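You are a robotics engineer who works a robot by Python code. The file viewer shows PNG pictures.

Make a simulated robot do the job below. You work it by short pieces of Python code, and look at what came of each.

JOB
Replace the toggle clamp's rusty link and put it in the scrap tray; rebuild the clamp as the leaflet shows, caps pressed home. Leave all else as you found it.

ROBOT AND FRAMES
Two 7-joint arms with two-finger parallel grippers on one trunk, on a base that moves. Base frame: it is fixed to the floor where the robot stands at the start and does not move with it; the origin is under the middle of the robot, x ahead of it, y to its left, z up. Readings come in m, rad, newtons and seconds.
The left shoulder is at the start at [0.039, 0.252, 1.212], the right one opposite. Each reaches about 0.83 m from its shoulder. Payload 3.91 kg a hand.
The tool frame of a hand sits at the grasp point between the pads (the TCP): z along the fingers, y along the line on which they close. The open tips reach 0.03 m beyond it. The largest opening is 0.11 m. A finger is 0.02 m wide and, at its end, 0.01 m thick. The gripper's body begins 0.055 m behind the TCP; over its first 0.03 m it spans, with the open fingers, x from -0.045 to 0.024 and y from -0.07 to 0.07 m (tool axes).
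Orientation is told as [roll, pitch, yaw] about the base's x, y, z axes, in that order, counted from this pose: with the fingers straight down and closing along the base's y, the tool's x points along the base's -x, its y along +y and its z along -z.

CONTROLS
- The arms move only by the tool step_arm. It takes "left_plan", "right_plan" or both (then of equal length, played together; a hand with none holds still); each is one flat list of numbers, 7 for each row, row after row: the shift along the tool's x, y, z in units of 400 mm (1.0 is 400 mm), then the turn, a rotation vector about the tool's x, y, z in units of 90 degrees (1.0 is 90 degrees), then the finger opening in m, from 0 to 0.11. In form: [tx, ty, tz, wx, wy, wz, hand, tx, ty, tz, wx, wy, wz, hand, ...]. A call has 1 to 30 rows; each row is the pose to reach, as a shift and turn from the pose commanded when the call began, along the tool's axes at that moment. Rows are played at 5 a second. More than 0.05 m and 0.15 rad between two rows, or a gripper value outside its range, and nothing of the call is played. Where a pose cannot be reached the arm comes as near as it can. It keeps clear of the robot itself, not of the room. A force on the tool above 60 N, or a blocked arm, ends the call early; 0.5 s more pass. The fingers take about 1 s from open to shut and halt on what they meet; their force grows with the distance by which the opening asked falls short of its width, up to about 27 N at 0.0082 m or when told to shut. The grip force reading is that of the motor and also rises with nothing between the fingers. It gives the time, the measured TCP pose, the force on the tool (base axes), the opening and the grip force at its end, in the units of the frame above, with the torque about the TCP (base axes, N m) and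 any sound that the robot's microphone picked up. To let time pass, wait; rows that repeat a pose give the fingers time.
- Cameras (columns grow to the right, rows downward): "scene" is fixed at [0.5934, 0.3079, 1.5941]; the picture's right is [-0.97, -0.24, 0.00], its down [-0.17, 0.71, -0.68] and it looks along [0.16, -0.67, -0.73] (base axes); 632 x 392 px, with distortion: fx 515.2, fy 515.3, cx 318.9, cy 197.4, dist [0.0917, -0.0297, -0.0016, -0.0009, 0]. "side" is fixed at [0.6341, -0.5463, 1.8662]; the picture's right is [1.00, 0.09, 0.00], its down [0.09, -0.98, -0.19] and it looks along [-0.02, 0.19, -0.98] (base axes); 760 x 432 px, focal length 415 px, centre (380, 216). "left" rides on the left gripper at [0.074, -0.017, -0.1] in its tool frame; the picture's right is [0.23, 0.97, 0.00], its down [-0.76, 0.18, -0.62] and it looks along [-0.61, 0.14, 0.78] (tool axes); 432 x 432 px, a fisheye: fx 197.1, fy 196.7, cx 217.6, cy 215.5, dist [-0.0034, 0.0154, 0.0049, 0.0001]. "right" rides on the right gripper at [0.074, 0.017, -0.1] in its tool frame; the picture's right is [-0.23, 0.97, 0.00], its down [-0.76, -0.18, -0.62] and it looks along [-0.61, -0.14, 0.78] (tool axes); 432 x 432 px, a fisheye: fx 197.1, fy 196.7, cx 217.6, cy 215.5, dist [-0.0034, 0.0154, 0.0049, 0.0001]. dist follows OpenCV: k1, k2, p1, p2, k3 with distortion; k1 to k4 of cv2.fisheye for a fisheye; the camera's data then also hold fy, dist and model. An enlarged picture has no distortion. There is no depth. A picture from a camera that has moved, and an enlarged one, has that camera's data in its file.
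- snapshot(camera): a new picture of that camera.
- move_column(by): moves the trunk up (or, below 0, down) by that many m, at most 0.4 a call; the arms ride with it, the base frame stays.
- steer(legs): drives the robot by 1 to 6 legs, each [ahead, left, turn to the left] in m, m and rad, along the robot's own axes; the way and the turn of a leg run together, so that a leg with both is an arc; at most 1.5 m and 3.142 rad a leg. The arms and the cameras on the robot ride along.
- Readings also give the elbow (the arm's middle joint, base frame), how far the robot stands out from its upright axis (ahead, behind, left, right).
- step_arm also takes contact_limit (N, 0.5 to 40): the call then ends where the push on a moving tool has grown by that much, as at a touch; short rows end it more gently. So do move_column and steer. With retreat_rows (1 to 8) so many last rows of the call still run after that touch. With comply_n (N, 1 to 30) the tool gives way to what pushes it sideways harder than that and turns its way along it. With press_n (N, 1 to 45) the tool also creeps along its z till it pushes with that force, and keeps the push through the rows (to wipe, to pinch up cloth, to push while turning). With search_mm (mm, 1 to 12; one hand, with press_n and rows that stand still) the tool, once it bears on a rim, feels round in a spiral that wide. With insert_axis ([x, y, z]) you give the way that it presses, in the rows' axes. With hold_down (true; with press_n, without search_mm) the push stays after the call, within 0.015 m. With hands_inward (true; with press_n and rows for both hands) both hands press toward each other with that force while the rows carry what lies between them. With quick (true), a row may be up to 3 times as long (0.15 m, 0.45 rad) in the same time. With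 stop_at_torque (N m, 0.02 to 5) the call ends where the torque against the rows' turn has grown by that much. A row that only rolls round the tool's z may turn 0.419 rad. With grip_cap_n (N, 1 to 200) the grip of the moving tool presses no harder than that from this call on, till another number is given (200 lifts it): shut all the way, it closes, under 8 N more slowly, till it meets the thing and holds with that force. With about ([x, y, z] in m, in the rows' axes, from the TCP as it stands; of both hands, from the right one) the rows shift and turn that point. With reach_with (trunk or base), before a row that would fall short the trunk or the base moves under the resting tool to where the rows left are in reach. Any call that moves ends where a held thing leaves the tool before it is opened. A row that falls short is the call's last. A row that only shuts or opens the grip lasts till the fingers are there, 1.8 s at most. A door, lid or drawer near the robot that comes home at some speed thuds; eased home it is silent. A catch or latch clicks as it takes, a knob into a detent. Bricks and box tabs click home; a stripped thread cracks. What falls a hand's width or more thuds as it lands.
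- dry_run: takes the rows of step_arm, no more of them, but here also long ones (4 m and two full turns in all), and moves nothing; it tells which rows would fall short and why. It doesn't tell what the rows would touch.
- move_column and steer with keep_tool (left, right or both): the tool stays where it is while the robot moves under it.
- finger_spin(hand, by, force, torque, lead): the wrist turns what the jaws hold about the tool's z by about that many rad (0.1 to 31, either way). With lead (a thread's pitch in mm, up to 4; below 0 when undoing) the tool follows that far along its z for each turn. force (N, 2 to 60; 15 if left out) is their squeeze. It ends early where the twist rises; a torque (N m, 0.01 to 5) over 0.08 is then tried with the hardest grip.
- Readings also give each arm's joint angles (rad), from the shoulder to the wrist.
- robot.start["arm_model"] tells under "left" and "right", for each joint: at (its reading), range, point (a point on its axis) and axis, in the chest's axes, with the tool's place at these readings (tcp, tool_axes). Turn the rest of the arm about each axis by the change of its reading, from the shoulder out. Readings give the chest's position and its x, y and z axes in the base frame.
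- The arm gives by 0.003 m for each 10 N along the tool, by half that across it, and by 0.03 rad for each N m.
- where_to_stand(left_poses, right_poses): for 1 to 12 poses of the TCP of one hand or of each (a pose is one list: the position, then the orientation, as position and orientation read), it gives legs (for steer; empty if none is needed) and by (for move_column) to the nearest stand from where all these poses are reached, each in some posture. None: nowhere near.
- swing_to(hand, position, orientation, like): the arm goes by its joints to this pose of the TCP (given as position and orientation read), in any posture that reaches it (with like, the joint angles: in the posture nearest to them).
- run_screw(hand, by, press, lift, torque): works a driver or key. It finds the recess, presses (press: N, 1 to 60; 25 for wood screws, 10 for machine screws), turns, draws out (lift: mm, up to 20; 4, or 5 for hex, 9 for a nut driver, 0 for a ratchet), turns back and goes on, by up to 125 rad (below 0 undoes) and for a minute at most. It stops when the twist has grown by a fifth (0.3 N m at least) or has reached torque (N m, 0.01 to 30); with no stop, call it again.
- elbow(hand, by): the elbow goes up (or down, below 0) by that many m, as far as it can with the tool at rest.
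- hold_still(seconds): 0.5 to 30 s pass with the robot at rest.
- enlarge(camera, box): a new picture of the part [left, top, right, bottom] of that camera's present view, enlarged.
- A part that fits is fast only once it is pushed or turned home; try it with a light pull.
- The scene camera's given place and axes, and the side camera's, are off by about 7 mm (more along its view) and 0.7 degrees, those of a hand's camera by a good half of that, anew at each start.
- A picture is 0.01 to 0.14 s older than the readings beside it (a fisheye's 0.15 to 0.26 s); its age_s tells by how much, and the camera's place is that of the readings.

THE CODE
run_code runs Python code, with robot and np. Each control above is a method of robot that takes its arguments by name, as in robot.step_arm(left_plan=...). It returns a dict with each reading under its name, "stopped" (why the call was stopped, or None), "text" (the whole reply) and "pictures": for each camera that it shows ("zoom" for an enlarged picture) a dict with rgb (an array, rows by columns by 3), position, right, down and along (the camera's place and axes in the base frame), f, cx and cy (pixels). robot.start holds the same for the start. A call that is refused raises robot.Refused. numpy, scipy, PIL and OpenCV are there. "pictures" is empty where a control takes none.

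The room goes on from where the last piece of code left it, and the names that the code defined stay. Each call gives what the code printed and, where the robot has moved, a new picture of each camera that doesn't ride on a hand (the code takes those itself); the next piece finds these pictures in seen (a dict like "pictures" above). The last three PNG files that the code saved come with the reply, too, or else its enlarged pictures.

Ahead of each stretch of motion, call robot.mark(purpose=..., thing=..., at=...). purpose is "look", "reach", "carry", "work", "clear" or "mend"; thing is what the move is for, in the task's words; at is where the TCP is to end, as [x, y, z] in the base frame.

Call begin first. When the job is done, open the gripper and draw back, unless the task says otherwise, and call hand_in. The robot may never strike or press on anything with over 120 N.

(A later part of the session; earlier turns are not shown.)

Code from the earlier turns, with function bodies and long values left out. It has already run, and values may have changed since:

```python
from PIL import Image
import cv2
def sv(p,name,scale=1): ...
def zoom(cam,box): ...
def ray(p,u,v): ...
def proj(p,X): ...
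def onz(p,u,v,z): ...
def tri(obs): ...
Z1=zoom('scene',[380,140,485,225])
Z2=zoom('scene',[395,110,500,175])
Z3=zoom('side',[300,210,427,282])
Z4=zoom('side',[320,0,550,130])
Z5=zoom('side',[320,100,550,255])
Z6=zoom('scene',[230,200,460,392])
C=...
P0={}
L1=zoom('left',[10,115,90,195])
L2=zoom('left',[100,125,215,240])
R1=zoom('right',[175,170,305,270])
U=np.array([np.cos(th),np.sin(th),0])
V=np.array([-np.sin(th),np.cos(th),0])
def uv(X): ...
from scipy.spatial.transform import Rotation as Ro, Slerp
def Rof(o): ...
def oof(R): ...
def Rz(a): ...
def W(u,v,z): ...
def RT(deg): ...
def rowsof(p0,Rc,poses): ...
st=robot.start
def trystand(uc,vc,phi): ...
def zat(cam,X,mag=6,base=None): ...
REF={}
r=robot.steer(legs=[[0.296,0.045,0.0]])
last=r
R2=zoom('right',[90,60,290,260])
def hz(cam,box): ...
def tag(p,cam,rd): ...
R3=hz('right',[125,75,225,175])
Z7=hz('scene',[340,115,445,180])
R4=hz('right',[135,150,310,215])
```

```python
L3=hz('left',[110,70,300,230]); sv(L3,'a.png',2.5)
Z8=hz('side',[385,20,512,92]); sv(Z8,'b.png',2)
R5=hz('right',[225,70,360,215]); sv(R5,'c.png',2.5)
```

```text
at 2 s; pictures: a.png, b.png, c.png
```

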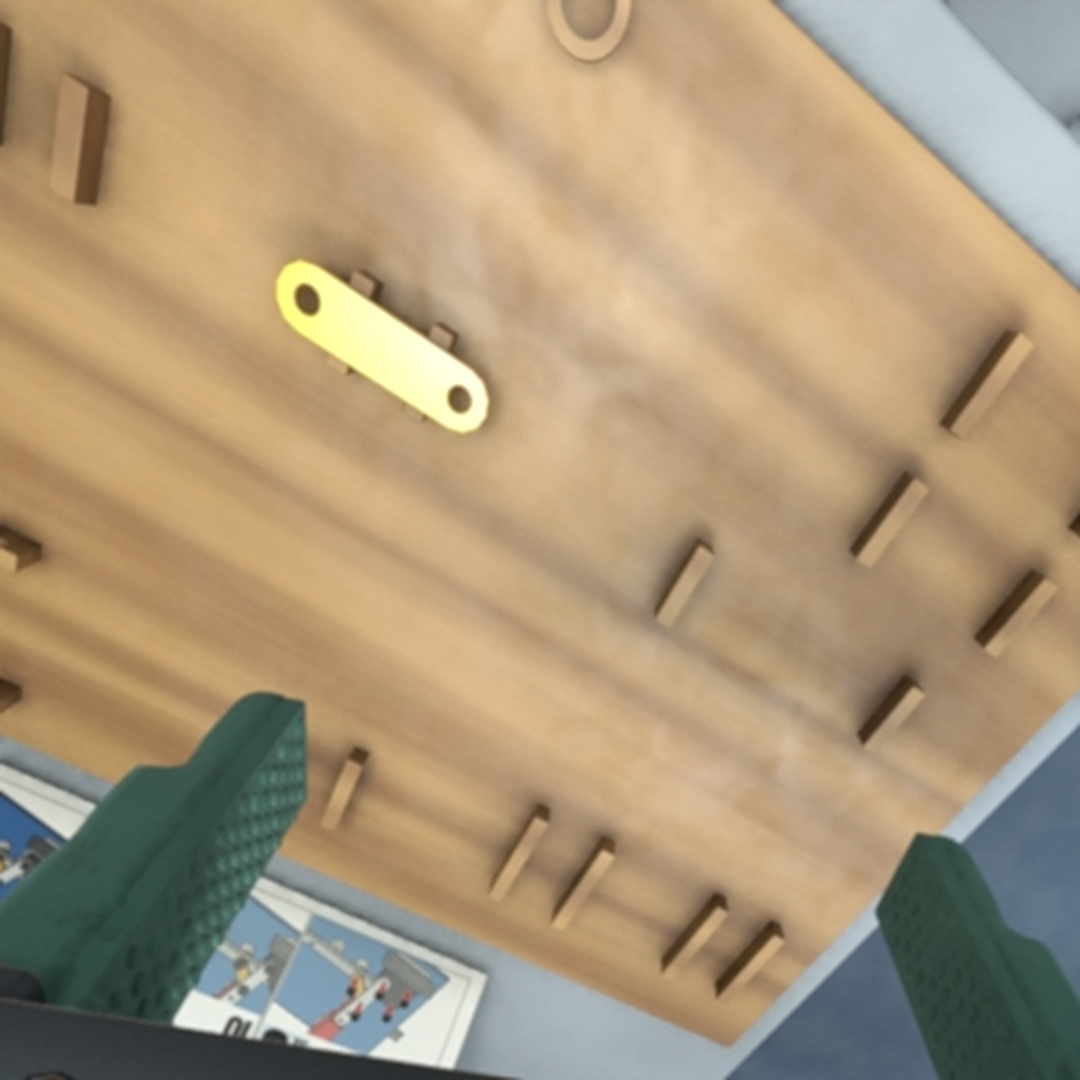

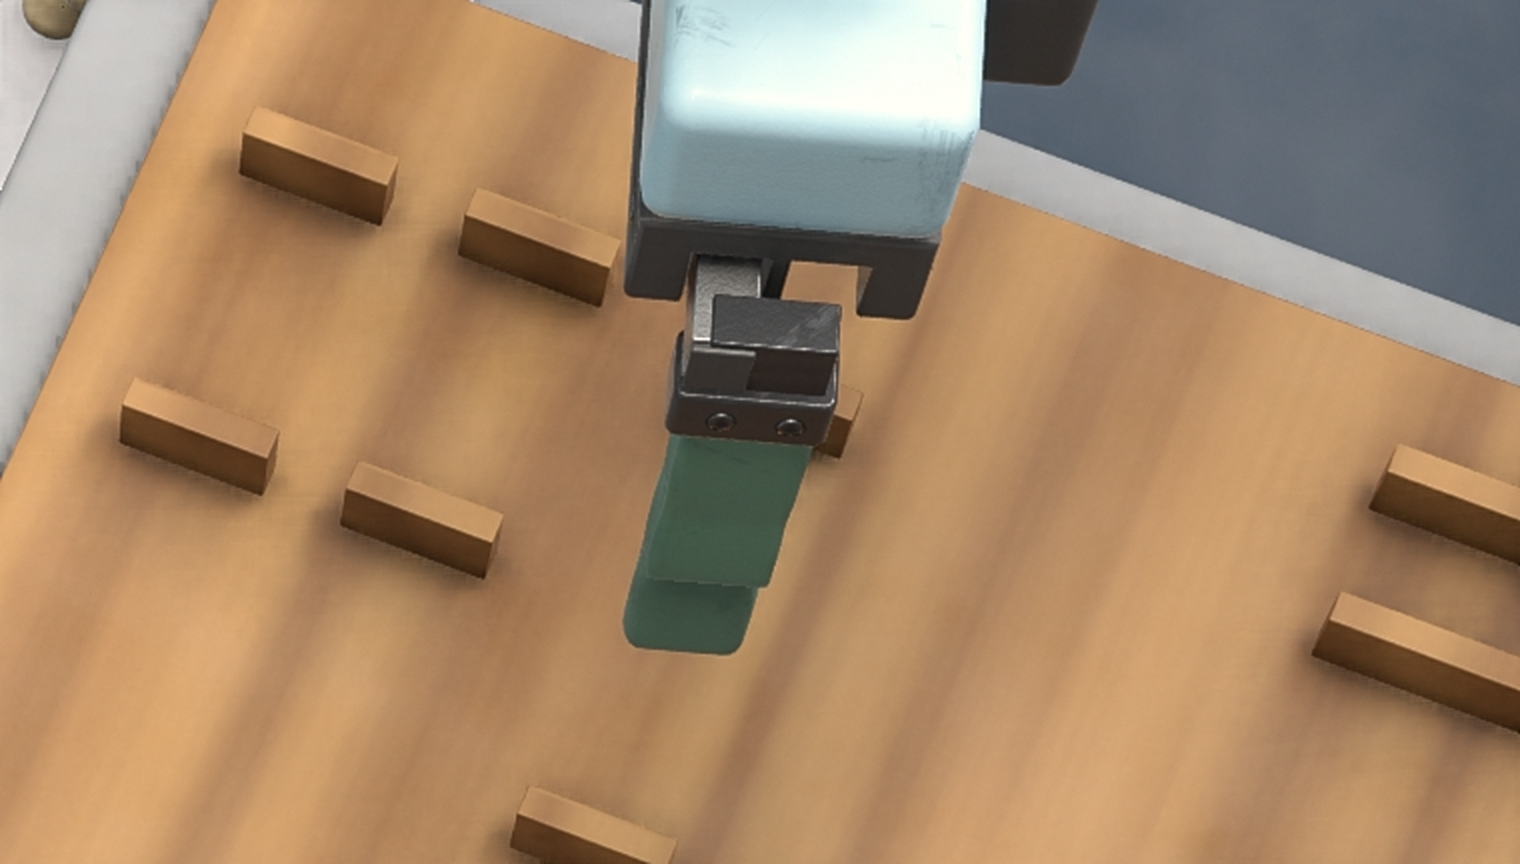

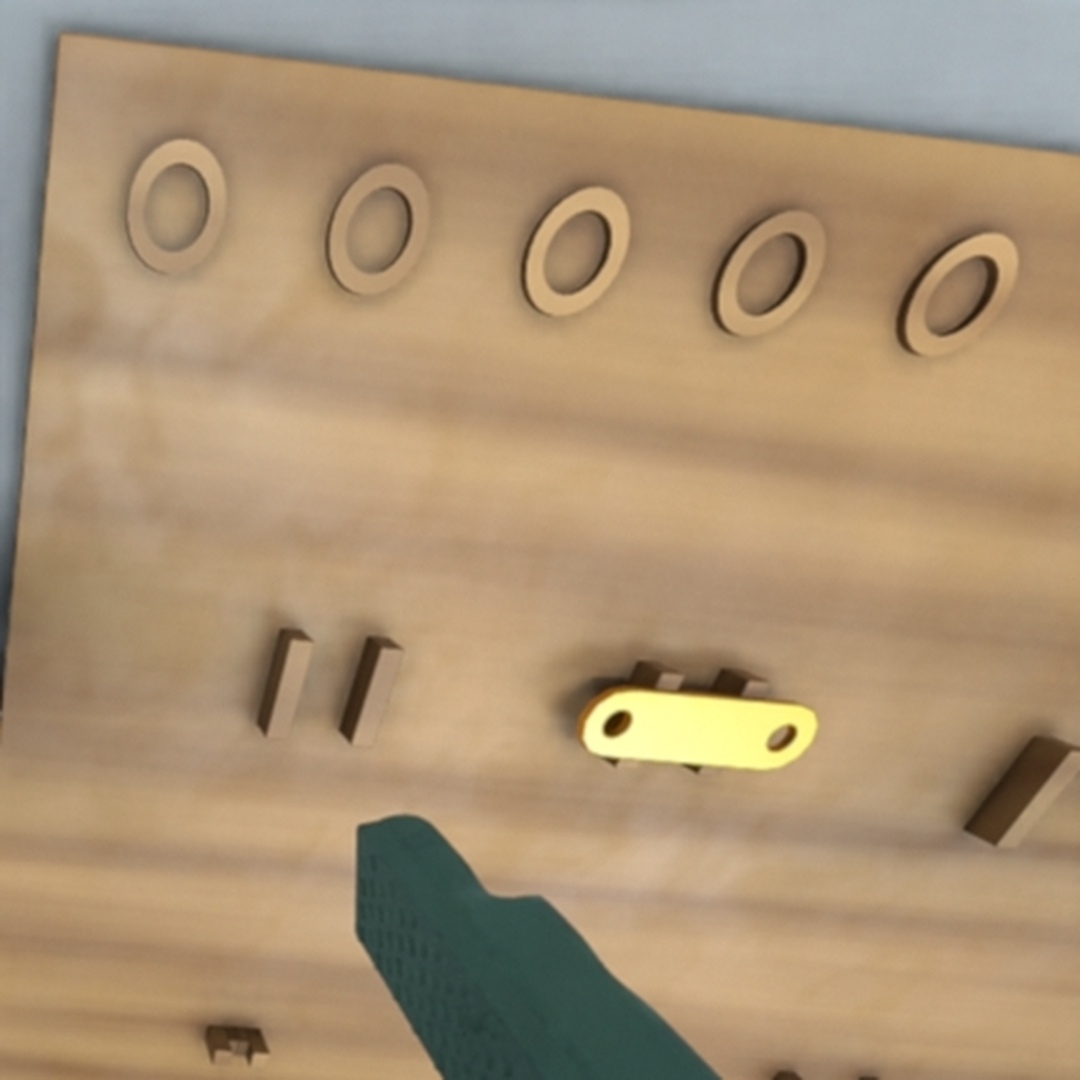

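```python
from scipy.optimize import least_squares
OBS=[]
def add(p,s,sig=0.5,**kw):
    for k,(u,v) in kw.items(): OBS.append((p,k,u/s,v/s,sig))
for k,o in C.items():
    for p,u,v in o: add(p,2,**{k:(u,v)})
add(L1,2,1.0,r1=(655,737),r2=(719,770),r3=(776,800),r4=(829,827),bc=(619,683),p1=(381,831),p2=(385,853))
add(L2,2,r1=(149,191),r2=(328,281),r3=(490,365),r4=(640,440),r5=(778,508),bc=(50,38),l2=(531,692),l1=(665,749))
add(R1,2,r1=(712,336),bc=(633,250),A=(371,520),C=(220,564),E=(92,620),f1=(504,456),f2=(115,433),f3=(503,471),f4=(114,448),Tpp=(742,70),Tmp=(740,205))
add(R2,2.5,r1=(864,207),r2=(1020,224),bc=(775,74),p1=(408,694),p2=(419,749),bolt=(683,706),bolt2=(56,660),E=(235,481))
add(R3,2.5,p1=(331,1006),bolt=(885,1030),C=(163,330),D=(272,847),ch1=(617,66),ch3=(552,688))
add(R3,2.5,1.0,A=(474,212),B=(504,624))
add(R4,2.5,p1=(34,463),p2=(50,544),bolt=(447,480),Tpm=(141,612),Tmm=(189,711),Tpp=(927,448),Tmp=(925,572),bc2=(471,862),k1=(876,234),k2=(980,243))
add(R5,2.5,bc=(61,33),r1=(177,207),r2=(380,229),r3=(579,251),r4=(772,273),r5=(961,294),l2=(618,724),l1=(782,738),k1=(313,641),k2=(403,649))
add(L3,2.5,l2=(307,299),l1=(460,399),Tpm=(304,702),Tmm=(306,800),Tpp=(917,836),Tmp=(876,914),s1=(990,386),s2=(893,524),s3=(1021,618),a1=(686,586),a2=(895,718))
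add(L2,2,Tpm=(414,353),Tmm=(416,495))
add(Z8,2,s1=(201,417),s2=(423,501),s3=(541,227),Spm=(720,422),Smm=(790,427))
add(Z4,2,a1=(760,585),a2=(863,339))
add(Z5,2,bc2=(953,847))
add(Z7,2,Smp=(563,226),Spp=(657,239),p2=(476,408),D=(817,474),E=(1136,433),bolt2=(880,69))
add(Z2,2,bolt2=(229,127),D=(167,532),E=(485,491),C=(611,695))
add(Z1,2,f1=(808,630),f2=(1005,266),f3=(778,620),f4=(977,256),ch1=(792,586))
add(Z3,2,f2=(94,546),f3=(367,12),f4=(125,558),ch1=(344,105),ch3=(703,347))
add(REF['c_link'],2,l1=(515,545),l2=(732,213))
add(REF['s_link'],2,l1=(799,313),l2=(702,543),r5=(301,194),r4=(206,408),r3=(110,625))
add(REF['s_sprest'],2,k2=(178,133),k1=(125,257))
TP={}  # extra points fixed in the tool
ZG=[['r1','r2','r3','r4','r5'],['l1','l2'],['A','B','E'],['C','D'],['p1','p2'],['f1','f2','f3','f4'],['bc','bc2'],['bolt','bolt2'],['ch1','ch3'],['k1','k2','s1','s2','s3']]
def camRt(p): return np.stack([p['right'],p['down'],p['along']],1),p['position']
def orth(R):
    u,s,vt=np.linalg.svd(R);return u@vt
for p in (R1,R2,L1,L3):
    h=p['cam'];Rm,t=camRt(p);print(h,(p[h+'_R'].T@(t-p[h+'_p'])).round(4),Ro.from_matrix(orth(p[h+'_R'].T@Rm)).as_rotvec().round(4))
```

```text
right [ 0.073   0.0172 -0.1021] [-0.4787 -0.6036  1.7253]
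right [ 0.0736  0.0173 -0.1014] [-0.4798 -0.6002  1.7249]
left [ 0.0734 -0.0151 -0.101 ] [-0.5673 -0.4508  1.2887]
left [ 0.0732 -0.0169 -0.1001] [-0.5673 -0.4499  1.2894]
at 2 s; pictures: none, as the robot has not moved
```

```python
NOM={'right':(np.array([0.0737,0.017,-0.1003]),Ro.from_rotvec([-0.4792,-0.6019,1.7251]).as_matrix()),'left':(np.array([0.0737,-0.017,-0.1003]),Ro.from_rotvec([-0.5673,-0.4503,1.289]).as_matrix())}
def rv(x): return Ro.from_rotvec(x).as_matrix()
def handpose(p,h):
    P,R=p[h+'_p'],p[h+'_R']
    if p['cam']==h:
        Rm,t=camRt(p);R2_=orth(Rm)@NOM[h][1].T;R=orth(R+R2_);P=(P+t-R@NOM[h][0])/2
    return P,R
PT=dict(P0);CAL={c:np.zeros(6) for c in('scene','side','left','right')};G=np.array([0.0095,0.0,0.03,0.0055,0.017,-0.04]);HP={}
def toolpt(k,w,g):
    sx=1 if k[1]=='p' else -1; sy=1 if k[2]=='p' else -1
    if k[0]=='T': return np.array([sx*g[0],sy*(w/2+g[1]),g[2]])
    return np.array([sx*g[3],sy*(w/2+g[4]),g[5]])
def istool(k): return len(k)==3 and k[0] in'TS' and k[1] in 'pm' and k[2] in 'pm'
def obshand(p,k):
    if p['cam'] in('left','right'): return p['cam']
    if istool(k): return p.get('hand','right')
Z8['hand']='left'
EXTRA=[]
def BA(verbose=True):
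    global G
    names=sorted({o[1] for o in OBS if not istool(o[1])})
    for k in names:
        if k not in PT: PT[k]=tri([(o[0],o[2],o[3]) for o in OBS if o[1]==k])[0]
    hp0={}
    for o in OBS:
        h=obshand(o[0],o[1])
        if h and ((h,o[0]['t']) not in hp0 or o[0]['cam']==h): hp0[(h,o[0]['t'])]=handpose(o[0],h)
    hk=list(hp0);cams=list(CAL)
    x0=np.concatenate([CAL[c] for c in cams]+[G,np.zeros(6*len(hk))]+[PT[k] for k in names])
    pre=[(orth(camRt(o[0])[0]),obshand(o[0],o[1])) for o in OBS]
    def unpack(x):
        cal={c:x[6*i:6*i+6] for i,c in enumerate(cams)};g=x[24:30]
        hd={k:x[30+6*i:36+6*i] for i,k in enumerate(hk)};n=30+6*len(hk)
        pt={k:x[n+3*i:n+3*i+3] for i,k in enumerate(names)}
        hp={k:(hp0[k][0]+hd[k][:3],rv(hd[k][3:])@hp0[k][1]) for k in hk}
        return cal,g,hd,pt,hp
    def f(x):
        cal,g,hd,pt,hp=unpack(x);res=[];dR={c:rv(cal[c][3:]) for c in cams}
        for (p,k,u,v,s),(Rn,h) in zip(OBS,pre):
            c=p['cam']
            if h: P,R=hp[(h,p['t'])]
            if c in NOM: t=P+R@(NOM[c][0]+cal[c][:3]);Rc=R@NOM[c][1]@dR[c]
            else: t=p['position']+cal[c][:3];Rc=Rn@dR[c]
            X=P+R@toolpt(k,p[h+'_w'],g) if istool(k) else pt[k]
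            d=Rc.T@(X-t);res+=[(p['cx']+p['f']*d[0]/d[2]-u)/s,(p['cy']+p['f']*d[1]/d[2]-v)/s]
        for c in cams:
            s=(0.003,0.005) if c in NOM else (0.006,0.009);res+=list(cal[c][:3]/s[0])+list(cal[c][3:]/s[1])
        res+=list((g-[0.0095,0,0.03,0.0055,0.017,-0.04])/[0.001,0.001,0.003,0.002,0.01,0.02])
        for k in hk: res+=list(hd[k][:3]/0.0004)+list(hd[k][3:]/0.001)
        for gp in ZG:
            z=np.array([pt[k][2] for k in gp if k in pt]);res+=list((z-z.mean())/0.00015)
        for e in EXTRA: res+=list(e(pt,g,hp))
        return np.array(res)
    s=least_squares(f,x0,x_scale=1e-3,loss='soft_l1',f_scale=2.0)
    cal,g,hd,pt,hp=unpack(s.x);CAL.update(cal);G=g;PT.update(pt);HP.update(hp)
    sd=np.sqrt(np.diag(np.linalg.inv(s.jac.T@s.jac)));n=30+6*len(hk)
    e=s.fun[:2*len(OBS)].reshape(-1,2);print('rms',np.sqrt((e**2).mean()).round(2),[(o[0]['cam'],o[0]['t'],o[1],x.round(1)) for o,x in zip(OBS,e) if abs(x).max()>3])
    for i,c in enumerate(cams): print(c,(CAL[c]*1000).round(1),(sd[6*i:6*i+6]*1000).round(1))
    print('G',(G*1000).round(2),(sd[24:30]*1000).round(2))
    if verbose:
        for i,k in enumerate(names): print(k,uv(PT[k]),(sd[n+3*i:n+3*i+3]*1000).round(1))
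BA()
```

```text
rms 0.79 [('left', 1.9, 'Tmp', array([-0.5, -3.4]))]
scene [-8.   3.3 -7.9 -1.2  7.8 16.1] [1.9 1.8 2.9 1.8 2.2 1.7]
side [-3.7  2.3 11.5 -5.6  5.5  0.9] [2.3 2.2 3.1 2.3 2.3 1.8]
left [12.3 -2.  -0.  -5.6  6.2 -2.1] [1.  0.6 2.3 4.  2.8 1.9]
right [14.9 -0.5 -5.9 -0.6  2.1 -6.1] [0.7 0.4 2.4 2.1 1.9 1.3]
G [ 10.54   7.39  46.59   5.72   7.01 -37.16] [0.1  0.46 2.58 0.08 2.27 3.23]
A [ 0.6009 -0.2309  0.8892] [1.2 0.7 2.5]
B [ 0.6565 -0.2335  0.8893] [1.1 0.8 2.5]
C [ 0.6187 -0.2784  0.8948] [1.2 0.8 2.5]
D [ 0.6965 -0.2791  0.895 ] [1.2 0.9 2.5]
E [ 0.6558 -0.3211  0.8893] [1.2 0.9 2.5]
a1 [0.7001 0.2304 0.8382] [1.1 1.  3.1]
a2 [0.701  0.3525 0.8351] [1.3 1.9 3.8]
bc [ 0.5365 -0.1458  0.8196] [1.1 0.6 2.6]
bc2 [ 0.9394 -0.1487  0.8197] [1.4 1.1 2.6]
bolt [ 0.7578 -0.1666  0.8216] [1.1 0.8 2.7]
bolt2 [ 0.7565 -0.4743  0.8216] [1.5 1.7 2.7]
ch1 [ 0.5822 -0.2109  0.8766] [1.2 0.7 2.6]
ch3 [ 0.6693 -0.2294  0.8765] [1.1 0.8 2.6]
f1 [ 0.5735 -0.1925  0.8857] [1.1 0.6 2.5]
f2 [ 0.5728 -0.3129  0.8856] [1.3 0.8 2.6]
f3 [ 0.5799 -0.1923  0.8856] [1.1 0.6 2.5]
f4 [ 0.5792 -0.3129  0.8856] [1.3 0.8 2.6]
k1 [ 0.6673 -0.0482  0.8366] [1.  0.6 2.7]
k2 [ 0.6676 -0.018   0.8366] [1.  0.6 2.7]
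l1 [0.6845 0.1184 0.842 ] [1.  0.7 2.6]
l2 [0.684  0.0599 0.8421] [1.  0.6 2.6]
p1 [ 0.7327 -0.2792  0.8828] [1.2 0.9 2.6]
p2 [ 0.7579 -0.2794  0.8829] [1.2 0.9 2.6]
r1 [ 0.5661 -0.1114  0.8241] [1.1 0.6 2.6]
r2 [ 0.5666 -0.056   0.8242] [1.1 0.6 2.6]
r3 [ 5.673e-01 -6.000e-04  8.243e-01] [1.  0.6 2.6]
r4 [0.5677 0.0548 0.8242] [1.  0.6 2.6]
r5 [0.5681 0.1104 0.8242] [1.  0.7 2.6]
s1 [0.58   0.2913 0.8366] [1.  1.1 2.7]
s2 [0.6351 0.291  0.8366] [1.1 1.1 2.7]
s3 [0.6356 0.3664 0.8366] [1.1 1.3 2.7]
at 2 s; pictures: none, as the robot has not moved
```

```python
for p,k,u,v,s in OBS:
    if k[0]=='T' and istool(k):
        c=p['cam'];d=NOM[c][1]@np.array([(u-p['cx'])/p['f'],(v-p['cy'])/p['f'],1]);y=0.055*(1 if k[2]=='p' else -1)
        t=(y-NOM[c][0][1])/d[1];t2=(0.03-NOM[c][0][2])/d[2];print(c,k,(NOM[c][0]+t*d).round(4),(NOM[c][0]+t2*d).round(4))
OBS_all=list(OBS);OBS[:]=[o for o in OBS if not(o[1][0]=='T' and istool(o[1]))]
BA()
```

```text
right Tpp [0.0087 0.055  0.0264] [0.0068 0.0561 0.03  ]
right Tmp [-0.0088  0.055   0.0268] [-0.0109  0.056   0.03  ]
right Tpm [ 0.0028 -0.055   0.0389] [ 0.0073 -0.0504  0.03  ]
right Tmm [-0.0154 -0.055   0.038 ] [-0.0103 -0.0509  0.03  ]
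right Tpp [0.0087 0.055  0.0264] [0.0069 0.0561 0.03  ]
right Tmp [-0.0092  0.055   0.0269] [-0.0112  0.0559  0.03  ]
left Tpm [ 0.0104 -0.055   0.0248] [ 0.0077 -0.0566  0.03  ]
left Tmm [-0.0081 -0.055   0.0251] [-0.0112 -0.0565  0.03  ]
left Tpp [0.0058 0.055  0.0315] [0.0066 0.0542 0.03  ]
left Tmp [-0.013   0.055   0.0313] [-0.0122  0.0543  0.03  ]
left Tpm [ 0.0103 -0.055   0.0255] [ 0.008  -0.0564  0.03  ]
left Tmm [-0.008  -0.055   0.0256] [-0.0109 -0.0563  0.03  ]
rms 0.63 []
scene [-2.3  8.5 -2.7 -3.6 10.9  9.1] [1.9 2.  2.6 1.8 2.2 1.6]
side [ -1.1 -14.5  23.9  -4.    6.4  -3.9] [2.2 3.1 2.9 2.6 2.2 1.7]
left [13.3 -0.7  2.7 -4.5  1.9 -4.4] [1.5 1.9 2.2 3.3 2.6 2.1]
right [ 18.  -15.   -0.1  -0.2   8.   -9. ] [0.9 2.  2.2 1.9 1.9 1.9]
G [  9.5   -0.    30.     5.63  22.88 -52.31] [1.   1.   3.   0.1  6.16 6.92]
A [ 0.6049 -0.2423  0.877 ] [1.  2.1 2.3]
B [ 0.6619 -0.2446  0.8771] [1.  2.1 2.3]
C [ 0.6234 -0.2909  0.8828] [1.  2.1 2.3]
D [ 0.703  -0.2911  0.8827] [1.  2.2 2.3]
E [ 0.6615 -0.3344  0.8771] [1.  2.2 2.3]
a1 [0.7043 0.2319 0.8244] [1.2 2.1 2.9]
a2 [0.7047 0.3564 0.8227] [1.4 2.6 3.6]
bc [ 0.5386 -0.1554  0.806 ] [1.  2.  2.4]
bc2 [ 0.9514 -0.1562  0.806 ] [1.5 2.2 2.4]
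bolt [ 0.7653 -0.1755  0.8078] [1.1 2.1 2.4]
bolt2 [ 0.7644 -0.4903  0.8078] [1.3 2.7 2.4]
ch1 [ 0.5856 -0.2219  0.8643] [1.  2.1 2.3]
ch3 [ 0.6749 -0.2404  0.8642] [1.  2.1 2.3]
f1 [ 0.5768 -0.2032  0.8736] [0.9 2.1 2.3]
f2 [ 0.5764 -0.3265  0.8737] [1.  2.2 2.3]
f3 [ 0.5833 -0.2029  0.8736] [0.9 2.1 2.3]
f4 [ 0.583  -0.3265  0.8736] [1.  2.2 2.3]
k1 [ 0.6721 -0.0546  0.823 ] [1.  2.  2.5]
k2 [ 0.6722 -0.0235  0.823 ] [1.  2.  2.5]
l1 [0.6889 0.1164 0.8289] [1.1 1.9 2.3]
l2 [0.6885 0.0564 0.8289] [1.  2.  2.3]
p1 [ 0.7401 -0.2912  0.8699] [1.1 2.2 2.3]
p2 [ 0.7659 -0.2912  0.8699] [1.1 2.2 2.3]
r1 [ 0.5687 -0.12    0.8107] [1.  2.  2.3]
r2 [ 0.5689 -0.063   0.8107] [1.  2.  2.3]
r3 [ 0.5693 -0.0061  0.8109] [1.  1.9 2.3]
r4 [0.5695 0.0507 0.8108] [1.  1.9 2.3]
r5 [0.5696 0.1076 0.8108] [1.  1.9 2.3]
s1 [0.5809 0.2937 0.823 ] [1.2 2.1 2.5]
s2 [0.6373 0.2936 0.823 ] [1.2 2.1 2.5]
s3 [0.6375 0.3711 0.823 ] [1.3 2.2 2.5]
at 2 s; pictures: none, as the robot has not moved
```

```python
OBS[:]=OBS_all
ODO=np.zeros(3)
def BA(verbose=True):
    global G,ODO
    names=sorted({o[1] for o in OBS if not istool(o[1])})
    for k in names:
        if k not in PT: PT[k]=tri([(o[0],o[2],o[3]) for o in OBS if o[1]==k])[0]
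    hp0={}
    for o in OBS:
        h=obshand(o[0],o[1])
        if h and ((h,o[0]['t']) not in hp0 or o[0]['cam']==h): hp0[(h,o[0]['t'])]=handpose(o[0],h)
    hk=list(hp0);cams=list(CAL)
    x0=np.concatenate([CAL[c] for c in cams]+[G,np.zeros(6*len(hk))]+[PT[k] for k in names]+[ODO])
    pre=[(orth(camRt(o[0])[0]),obshand(o[0],o[1])) for o in OBS]
    def unpack(x):
        cal={c:x[6*i:6*i+6] for i,c in enumerate(cams)};g=x[24:30]
        hd={k:x[30+6*i:36+6*i] for i,k in enumerate(hk)};n=30+6*len(hk)
        pt={k:x[n+3*i:n+3*i+3] for i,k in enumerate(names)}
        hp={k:(hp0[k][0]+hd[k][:3],rv(hd[k][3:])@hp0[k][1]) for k in hk}
        for k in hk:
            if k[1]==0: hp[k]=(Rz(x[-1])@hp[k][0]+np.array([x[-3],x[-2],0]),Rz(x[-1])@hp[k][1])
        return cal,g,hd,pt,hp
    def f(x):
        cal,g,hd,pt,hp=unpack(x);res=[];dR={c:rv(cal[c][3:]) for c in cams}
        for (p,k,u,v,s),(Rn,h) in zip(OBS,pre):
            c=p['cam']
            if h: P,R=hp[(h,p['t'])]
            if c in NOM: t=P+R@(NOM[c][0]+cal[c][:3]);Rc=R@NOM[c][1]@dR[c]
            else: t=p['position']+cal[c][:3];Rc=Rn@dR[c]
            X=P+R@toolpt(k,p[h+'_w'],g) if istool(k) else pt[k]
            d=Rc.T@(X-t);res+=[(p['cx']+p['f']*d[0]/d[2]-u)/s,(p['cy']+p['f']*d[1]/d[2]-v)/s]
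        for c in cams:
            s=(0.003,0.005) if c in NOM else (0.012,0.012);res+=list(cal[c][:3]/s[0])+list(cal[c][3:]/s[1])
        res+=list((g-[0.0095,0,0.03,0.0055,0.017,-0.04])/[0.001,0.001,0.003,0.002,0.01,0.02])
        for k in hk: res+=list(hd[k][:3]/0.0004)+list(hd[k][3:]/0.001)
        for gp in ZG:
            z=np.array([pt[k][2] for k in gp if k in pt]);res+=list((z-z.mean())/0.00015)
        res+=list(x[-3:]/0.02)
        for e in EXTRA: res+=list(e(pt,g,hp))
        return np.array(res)
    s=least_squares(f,x0,x_scale=1e-3,loss='soft_l1',f_scale=2.0)
    cal,g,hd,pt,hp=unpack(s.x);CAL.update(cal);G=g;PT.update(pt);HP.update(hp);ODO=s.x[-3:]
    sd=np.sqrt(np.diag(np.linalg.inv(s.jac.T@s.jac)));n=30+6*len(hk)
    e=s.fun[:2*len(OBS)].reshape(-1,2);print('cost',round(s.cost,1),'rms',np.sqrt((e**2).mean()).round(2),[(o[0]['cam'],o[0]['t'],o[1],x.round(1)) for o,x in zip(OBS,e) if abs(x).max()>3])
    for i,c in enumerate(cams): print(c,(CAL[c]*1000).round(1),(sd[6*i:6*i+6]*1000).round(1))
    print('G',(G*1000).round(2),(sd[24:30]*1000).round(2),'odo',(ODO*1000).round(1))
    if verbose:
        for i,k in enumerate(names): print(k,uv(PT[k]),(sd[n+3*i:n+3*i+3]*1000).round(1))
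        for k in hk: print(k,(hd[k]*1000).round(1))
np.set_printoptions(suppress=True)
BA()
```

```text
cost 98.6 rms 0.69 []
scene [ -1.   -8.5 -17.2  -1.4  10.2  14.5] [1.6 1.7 3.1 1.8 2.1 1.6]
side [ 2.2  9.3 -4.3 -3.6  3.3  1.5] [2.  2.2 3.3 2.4 2.1 1.6]
left [10.3  0.4 -1.9  2.  -4.1 -5.5] [0.8 0.5 2.6 2.6 2.5 1.5]
right [13.3 -1.2 -7.1  0.2  4.6 -6. ] [0.7 0.4 2.6 1.9 1.8 1.3]
G [ 10.36   6.34  42.73   5.52  13.3  -45.42] [0.1  0.4  2.76 0.07 2.31 3.42] odo [16.4  5.8 -4.4]
A [ 0.6057 -0.224   0.8974] [0.7 0.6 2.7]
B [ 0.6599 -0.2265  0.8974] [0.7 0.6 2.7]
C [ 0.623  -0.2704  0.9029] [0.8 0.6 2.7]
D [ 0.6989 -0.271   0.9029] [0.7 0.7 2.7]
E [ 0.6592 -0.3121  0.8975] [0.8 0.7 2.7]
a1 [0.7023 0.2272 0.8464] [0.8 1.  3.2]
a2 [0.7032 0.3459 0.8444] [1.1 1.9 3.9]
bc [ 0.5429 -0.141   0.83  ] [0.8 0.5 2.8]
bc2 [ 0.9356 -0.1438  0.83  ] [1.1 0.8 2.8]
bolt [ 0.7586 -0.1612  0.8317] [0.7 0.6 2.8]
bolt2 [ 0.7571 -0.4612  0.8317] [1.  1.5 2.8]
ch1 [ 0.5873 -0.2045  0.8852] [0.7 0.6 2.8]
ch3 [ 0.6724 -0.2225  0.8852] [0.7 0.6 2.8]
f1 [ 0.579  -0.1866  0.8941] [0.7 0.6 2.7]
f2 [ 0.5782 -0.304   0.8941] [0.8 0.7 2.8]
f3 [ 0.5852 -0.1863  0.894 ] [0.7 0.6 2.7]
f4 [ 0.5844 -0.304   0.894 ] [0.8 0.7 2.8]
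k1 [ 0.6704 -0.0457  0.8462] [0.6 0.5 2.9]
k2 [ 0.6707 -0.0161  0.8462] [0.6 0.5 2.9]
l1 [0.6871 0.117  0.8515] [0.6 0.6 2.8]
l2 [0.6866 0.0599 0.8515] [0.6 0.5 2.8]
p1 [ 0.7342 -0.2712  0.891 ] [0.7 0.7 2.7]
p2 [ 0.7588 -0.2714  0.891 ] [0.7 0.7 2.7]
r1 [ 0.5717 -0.1073  0.8344] [0.7 0.5 2.8]
r2 [ 0.5721 -0.0531  0.8344] [0.7 0.5 2.8]
r3 [0.5728 0.001  0.8345] [0.7 0.5 2.8]
r4 [0.5732 0.0551 0.8345] [0.7 0.6 2.8]
r5 [0.5735 0.1092 0.8344] [0.7 0.6 2.8]
s1 [0.5851 0.2861 0.8462] [0.8 1.  2.9]
s2 [0.6389 0.2857 0.8462] [0.8 1.  2.9]
s3 [0.6394 0.3593 0.8462] [0.8 1.2 2.9]
('left', 0.0) [-0.5  0.1  0.1  0.8  0.2 -0.9]
('right', 0.0) [ 0.5 -0.1 -0.  -0.2 -0.7 -0.1]
('right', 1.9) [-0.2  0.2 -0.1 -0.3  0.9  1. ]
('left', 1.9) [ 0.2 -0.2  0.  -0.5 -0.1 -0.2]
at 2 s; pictures: none, as the robot has not moved
```

```python
def pose_of(p,h):
    if (h,p['t']) in HP: return HP[(h,p['t'])]
    return handpose(p,h)
def cc(p,pose=None):
    q=dict(p);c=p['cam']
    if c in NOM:
        P,R=pose or pose_of(p,c);t=P+R@(NOM[c][0]+CAL[c][:3]);Rc=R@NOM[c][1]@rv(CAL[c][3:])
    else: t=p['position']+CAL[c][:3];Rc=orth(camRt(p)[0])@rv(CAL[c][3:])
    q['position']=t;q['right'],q['down'],q['along']=Rc.T
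    return q
OBS[:]=[o for o in OBS_all if not(o[1][0]=='S' and istool(o[1]))]
BA()
for p,k,u,v,s in OBS_all:
    if k[0]=='S' and istool(k):
        h=obshand(p,k);P,R=pose_of(p,h);q=cc(p);o=R.T@(q['position']-P);d=R.T@ray(q,u,v);y=0.072*(1 if k[2]=='p' else -1)
        print(k,(o+d*(y-o[1])/d[1]).round(4))
```

```text
cost 69.8 rms 0.68 []
scene [ 10.8  -1.1 -14.9  -2.2  11.5  12.6] [2.3 2.1 2.7 1.8 2.2 1.8]
side [14.7  5.2  2.9 -4.5  2.   0.8] [2.9 2.3 3.1 2.4 2.6 1.7]
left [ 1.5  1.7  2.1 -3.8 -2.  -5.9] [1.1 0.5 2.  2.7 2.4 1.5]
right [ 3.6 -3.  -3.   0.2  5.2 -6.2] [1.1 0.4 2.  1.9 1.9 1.3]
G [  9.22  -0.48  30.15   5.5   17.   -40.  ] [ 0.14  0.76  2.15  2.   10.   20.  ] odo [11.8  4.4 -3.2]
A [ 0.6155 -0.224   0.8893] [1.2 0.7 2.4]
B [ 0.6706 -0.2265  0.8893] [1.2 0.7 2.4]
C [ 0.6331 -0.2711  0.8948] [1.2 0.8 2.3]
D [ 0.7102 -0.2717  0.8948] [1.3 0.8 2.3]
E [ 0.6699 -0.3134  0.8893] [1.3 0.9 2.4]
a1 [0.7131 0.2339 0.8375] [1.6 1.1 2.9]
a2 [0.714  0.3548 0.8349] [1.8 2.  3.7]
bc [ 0.5516 -0.1398  0.8208] [1.1 0.6 2.5]
bc2 [ 0.9504 -0.1424  0.8208] [2.  0.9 2.5]
bolt [ 0.7707 -0.1602  0.8224] [1.4 0.7 2.5]
bolt2 [ 0.7692 -0.4647  0.8224] [1.5 1.8 2.5]
ch1 [ 0.5968 -0.2043  0.877 ] [1.2 0.6 2.4]
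ch3 [ 0.6832 -0.2225  0.8769] [1.3 0.7 2.4]
f1 [ 0.5884 -0.1861  0.886 ] [1.2 0.6 2.4]
f2 [ 0.5876 -0.3053  0.886 ] [1.2 0.9 2.4]
f3 [ 0.5947 -0.1858  0.8859] [1.2 0.6 2.4]
f4 [ 0.5939 -0.3054  0.886 ] [1.2 0.9 2.4]
k1 [ 0.681  -0.043   0.8373] [1.3 0.5 2.6]
k2 [ 0.6813 -0.0129  0.8372] [1.3 0.5 2.6]
l1 [0.6978 0.1223 0.8426] [1.4 0.7 2.4]
l2 [0.6973 0.0643 0.8426] [1.4 0.6 2.4]
p1 [ 0.746  -0.2719  0.8825] [1.4 0.9 2.4]
p2 [ 0.771  -0.272   0.8825] [1.4 0.9 2.4]
r1 [ 0.5809 -0.1057  0.8253] [1.2 0.5 2.5]
r2 [ 0.5812 -0.0506  0.8253] [1.2 0.5 2.5]
r3 [0.5818 0.0043 0.8254] [1.2 0.5 2.5]
r4 [0.5822 0.0592 0.8254] [1.2 0.6 2.5]
r5 [0.5825 0.1142 0.8253] [1.2 0.8 2.5]
s1 [0.5941 0.2937 0.8373] [1.4 1.3 2.6]
s2 [0.6487 0.2933 0.8372] [1.5 1.2 2.6]
s3 [0.6492 0.368  0.8372] [1.6 1.5 2.6]
('left', 0.0) [-0.4  0.1  0.   0.6  0.3 -0.7]
('right', 0.0) [ 0.4 -0.1  0.  -0.2 -0.7 -0.2]
('right', 1.9) [-0.4  0.1 -0.  -0.2  0.7  1.5]
('left', 1.9) [ 0.4 -0.1 -0.  -0.2 -0.7 -0.3]
Spm [-0.0059 -0.072  -0.0504]
Smm [-0.0169 -0.072  -0.0506]
Smp [-0.017   0.072  -0.0442]
Spp [-0.0059  0.072  -0.0442]
at 2 s; pictures: none, as the robot has not moved
```

```python
import inspect
for p in (R2,R3,R4,R5,L3): p['t']=1.7
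OBS[:]=OBS_all;HP.clear();ODO=np.zeros(3)
c=BA.__code__
SRC='''
def BA(verbose=True):
    global G,ODO
    names=sorted({o[1] for o in OBS if not istool(o[1])})
    for k in names:
        if k not in PT: PT[k]=tri([(cc(o[0]),o[2],o[3]) for o in OBS if o[1]==k])[0]
    hp0={}
    for o in OBS:
        h=obshand(o[0],o[1])
        if h and ((h,o[0]['t']) not in hp0 or o[0]['cam']==h): hp0[(h,o[0]['t'])]=handpose(o[0],h)
    hk=list(hp0);cams=list(CAL)
    x0=np.concatenate([CAL[c] for c in cams]+[G,np.zeros(6*len(hk))]+[PT[k] for k in names]+[ODO])
    pre=[(orth(camRt(o[0])[0]),obshand(o[0],o[1])) for o in OBS]
    def unpack(x):
        cal={c:x[6*i:6*i+6] for i,c in enumerate(cams)};g=x[24:30]
        hd={k:x[30+6*i:36+6*i] for i,k in enumerate(hk)};n=30+6*len(hk)
        pt={k:x[n+3*i:n+3*i+3] for i,k in enumerate(names)}
        hp={k:(hp0[k][0]+hd[k][:3],rv(hd[k][3:])@hp0[k][1]) for k in hk}
        for k in hk:
            if k[1]==1.7: hp[k]=(Rz(x[-1])@hp[k][0]+np.array([x[-3],x[-2],0]),Rz(x[-1])@hp[k][1])
        return cal,g,hd,pt,hp
    def f(x):
        cal,g,hd,pt,hp=unpack(x);res=[];dR={c:rv(cal[c][3:]) for c in cams}
        for (p,k,u,v,s),(Rn,h) in zip(OBS,pre):
            c=p['cam']
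            if h: P,R=hp[(h,p['t'])]
            if c in NOM: t=P+R@(NOM[c][0]+cal[c][:3]);Rc=R@NOM[c][1]@dR[c]
            else: t=p['position']+cal[c][:3];Rc=Rn@dR[c]
            X=P+R@toolpt(k,p[h+'_w'],g) if istool(k) else pt[k]
            d=Rc.T@(X-t);res+=[(p['cx']+p['f']*d[0]/d[2]-u)/s,(p['cy']+p['f']*d[1]/d[2]-v)/s]
        for c in cams:
            s=(0.003,0.005) if c in NOM else (0.007,0.01);res+=list(cal[c][:3]/s[0])+list(cal[c][3:]/s[1])
        res+=list((g-[0.0095,0,0.03,0.0055,0.017,-0.04])/[0.001,0.001,0.003,0.002,0.01,0.02])
        for k in hk: res+=list(hd[k][:3]/0.0004)+list(hd[k][3:]/0.001)
        for gp in ZG:
            z=np.array([pt[k][2] for k in gp if k in pt]);res+=list((z-z.mean())/0.00015)
        res+=list(x[-3:]/[0.02,0.01,0.003])
        for e in EXTRA: res+=list(e(pt,g,hp))
        return np.array(res)
    s=least_squares(f,x0,x_scale=1e-3,loss='soft_l1',f_scale=2.0,max_nfev=25)
    cal,g,hd,pt,hp=unpack(s.x);CAL.update(cal);G=g;PT.update(pt);HP.update(hp);ODO=s.x[-3:]
    sd=np.sqrt(np.diag(np.linalg.inv(s.jac.T@s.jac)));n=30+6*len(hk)
    e=s.fun[:2*len(OBS)].reshape(-1,2);print('cost',round(s.cost,1),'rms',np.sqrt((e**2).mean()).round(2),[(o[0]['cam'],o[0]['t'],o[1],x.round(1)) for o,x in zip(OBS,e) if abs(x).max()>3])
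    for i,c in enumerate(cams): print(c,(CAL[c]*1000).round(1),(sd[6*i:6*i+6]*1000).round(1))
    print('G',(G*1000).round(2),(sd[24:30]*1000).round(2),'odo',(ODO*1000).round(1))
    if verbose:
        for i,k in enumerate(names):
            if verbose is True or k in verbose: print(k,uv(PT[k]),(sd[n+3*i:n+3*i+3]*1000).round(1))
        for k in hk: print(k,(hd[k]*1000).round(1))
'''
exec(SRC);BA()
def gz(p,s,u,v,z): return uv(onz(cc(p),u/s,v/s,z))
def g3(*obs):
    X,res=tri([(cc(p),u/s,v/s) for p,s,u,v in obs]);return uv(X),np.round(res,4)
S=REF['s_spin']
print('arm end corners',g3((S,2,574,619),(Z2,2,787,172)),g3((S,2,673,660),(Z2,2,675,136)))
print('slot corners',g3((S,2,625,498),(Z2,2,741,248)),g3((S,2,725,541),(Z2,2,632,208)))
print('rod end',g3((S,2,855,621),(Z2,2,477,173)))
```

```text
cost 71.5 rms 0.67 []
scene [ -1.1  -4.3 -14.7  -2.8  10.6   9.9] [1.8 1.4 2.5 1.8 2.2 1.7]
side [ 3.   2.8  2.3 -4.1  2.6 -2.3] [2.  2.1 2.6 2.2 2.2 1.8]
left [ 1.6  1.8  1.8 -3.6 -2.1 -5.9] [0.8 0.5 1.8 2.3 2.2 1.5]
right [ 3.7 -3.1 -3.3  0.2  5.6 -6.1] [0.8 0.4 1.9 1.8 1.8 1.3]
G [  9.23  -0.42  29.97   5.54  16.91 -46.85] [0.11 0.51 1.97 0.07 2.78 3.38] odo [-11.9  -4.1   2.6]
A [ 0.6058 -0.2297  0.8899] [0.6 0.6 1.9]
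B [ 0.6609 -0.232   0.8899] [0.6 0.6 1.9]
C [ 0.6236 -0.2767  0.8954] [0.7 0.6 1.9]
D [ 0.7006 -0.277   0.8954] [0.7 0.7 1.9]
E [ 0.6605 -0.3188  0.89  ] [0.7 0.7 1.9]
a1 [0.702  0.2282 0.8382] [0.9 1.1 2.6]
a2 [0.7026 0.3488 0.8359] [1.1 1.9 3.3]
bc [ 0.5418 -0.1458  0.8215] [0.6 0.6 2. ]
bc2 [ 0.9403 -0.1471  0.8215] [1.1 1.  2. ]
bolt [ 0.7607 -0.1654  0.8231] [0.7 0.7 2. ]
bolt2 [ 0.7599 -0.4696  0.8231] [1.  1.4 2. ]
ch1 [ 0.5872 -0.21    0.8776] [0.6 0.6 1.9]
ch3 [ 0.6734 -0.2279  0.8775] [0.7 0.7 1.9]
f1 [ 0.5787 -0.1919  0.8866] [0.6 0.6 1.9]
f2 [ 0.5782 -0.311   0.8867] [0.7 0.6 1.9]
f3 [ 0.585  -0.1916  0.8866] [0.6 0.6 1.9]
f4 [ 0.5846 -0.311   0.8866] [0.7 0.7 1.9]
k1 [ 0.6708 -0.0486  0.8379] [0.6 0.7 2.1]
k2 [ 0.671  -0.0186  0.8379] [0.6 0.7 2.1]
l1 [0.6871 0.1166 0.8432] [0.7 0.7 1.9]
l2 [0.6868 0.0587 0.8433] [0.6 0.7 1.9]
p1 [ 0.7364 -0.2771  0.8831] [0.7 0.7 1.9]
p2 [ 0.7613 -0.2771  0.8831] [0.7 0.7 1.9]
r1 [ 0.5709 -0.1115  0.826 ] [0.6 0.6 1.9]
r2 [ 0.5711 -0.0565  0.826 ] [0.6 0.6 1.9]
r3 [ 0.5716 -0.0016  0.8261] [0.6 0.6 1.9]
r4 [0.5718 0.0532 0.826 ] [0.7 0.6 1.9]
r5 [0.5719 0.1082 0.826 ] [0.7 0.7 1.9]
s1 [0.583  0.2876 0.8379] [0.9 1.  2.1]
s2 [0.6375 0.2874 0.8379] [0.9 1.  2.1]
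s3 [0.6378 0.3621 0.8379] [1.  1.2 2.1]
('left', 0.0) [-0.4  0.1  0.   0.6  0.3 -0.8]
('right', 0.0) [ 0.4 -0.1  0.  -0.1 -0.6 -0.2]
('right', 1.7) [-0.3  0.1 -0.  -0.2  0.6  1.6]
('left', 1.7) [ 0.3 -0.1 -0.  -0.2 -0.6 -0.2]
('left', 1.9) [ 0.1  0.   0.  -0.   0.   0.1]
('right', 1.9) [-0.1  0.  -0.  -0.  -0.   0.1]
arm end corners (array([ 0.6491, -0.4468,  0.8725]), array([0.0001, 0.0001])) (array([ 0.6701, -0.4466,  0.8725]), array([0.0002, 0.0002]))
slot corners (array([ 0.649 , -0.4221,  0.8727]), array([0.0001, 0.0001])) (array([ 0.67  , -0.4223,  0.873 ]), array([0.0003, 0.0003]))
rod end (array([ 0.6995, -0.4272,  0.8657]), array([0.0002, 0.0002]))
at 2 s; pictures: none, as the robot has not moved
```

```python
def rect(p,u0,u1,v0,v1,z,s=8,grid=0.01,pose=None,gain=1.0):
    q=cc(p,pose);n=int(round((u1-u0)*1000*s));m=int(round((v1-v0)*1000*s))
    uu,vv=np.meshgrid(u0+(np.arange(n)+.5)/1000/s,v1-(np.arange(m)+.5)/1000/s)
    X=uu[...,None]*U+vv[...,None]*V+np.array([0,0,z]);px=(proj(q,X)-0.5).astype(np.float32)
    im=cv2.remap(p['rgb'],px[...,0],px[...,1],cv2.INTER_CUBIC)
    if gain!=1: im=(255*(im/255.)**(1/gain)).astype(np.uint8)
    im=np.ascontiguousarray(im)
    if grid:
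        us=np.arange(np.ceil(u0/grid-1e-6),u1/grid)*grid;vs=np.arange(np.ceil(v0/grid-1e-6),v1/grid)*grid
        for a in us:
            x=int(round((a-u0)*1000*s));cv2.putText(im,'%d'%round(a*1000),(x-13,12),0,0.42,(255,0,255),1)
            for b in vs:
                y=int(round((v1-b)*1000*s));cv2.drawMarker(im,(x,y),(255,0,255),cv2.MARKER_CROSS,7,1)
        for b in vs: cv2.putText(im,'%d'%round(b*1000),(0,int(round((v1-b)*1000*s))+4),0,0.42,(255,0,255),1)
    return im
def svi(im,n): Image.fromarray(im).save(n)
svi(rect(REF['s_spin'],.57,.71,-.45,-.36,.866,10),'a.png')
svi(rect(Z3,.57,.79,-.335,-.185,.8776,6),'b.png')
S=REF['s_sprest'];Cc=REF['c_sprest']
print(g3((S,2,888,434),(Cc,2,797,474)),g3((S,2,862,500),(Cc,2,855,402)))
print(g3((S,2,1219,565),(Cc,2,398,288)),g3((S,2,1193,635),(Cc,2,458,220)))
print('V',g3((S,2,855,474),(Cc,2,847,477)))
```

```text
(array([ 0.8362, -0.0245,  0.8424]), array([0.0002, 0.0002])) (array([ 0.8359, -0.0405,  0.8434]), array([0., 0.]))
(array([ 0.9111, -0.0249,  0.8426]), array([0.0002, 0.0002])) (array([ 0.9111, -0.0413,  0.8428]), array([0.0002, 0.0002]))
V (array([ 0.8332, -0.0331,  0.8345]), array([0.0001, 0.0001]))
at 2 s; pictures: a.png, b.png
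```

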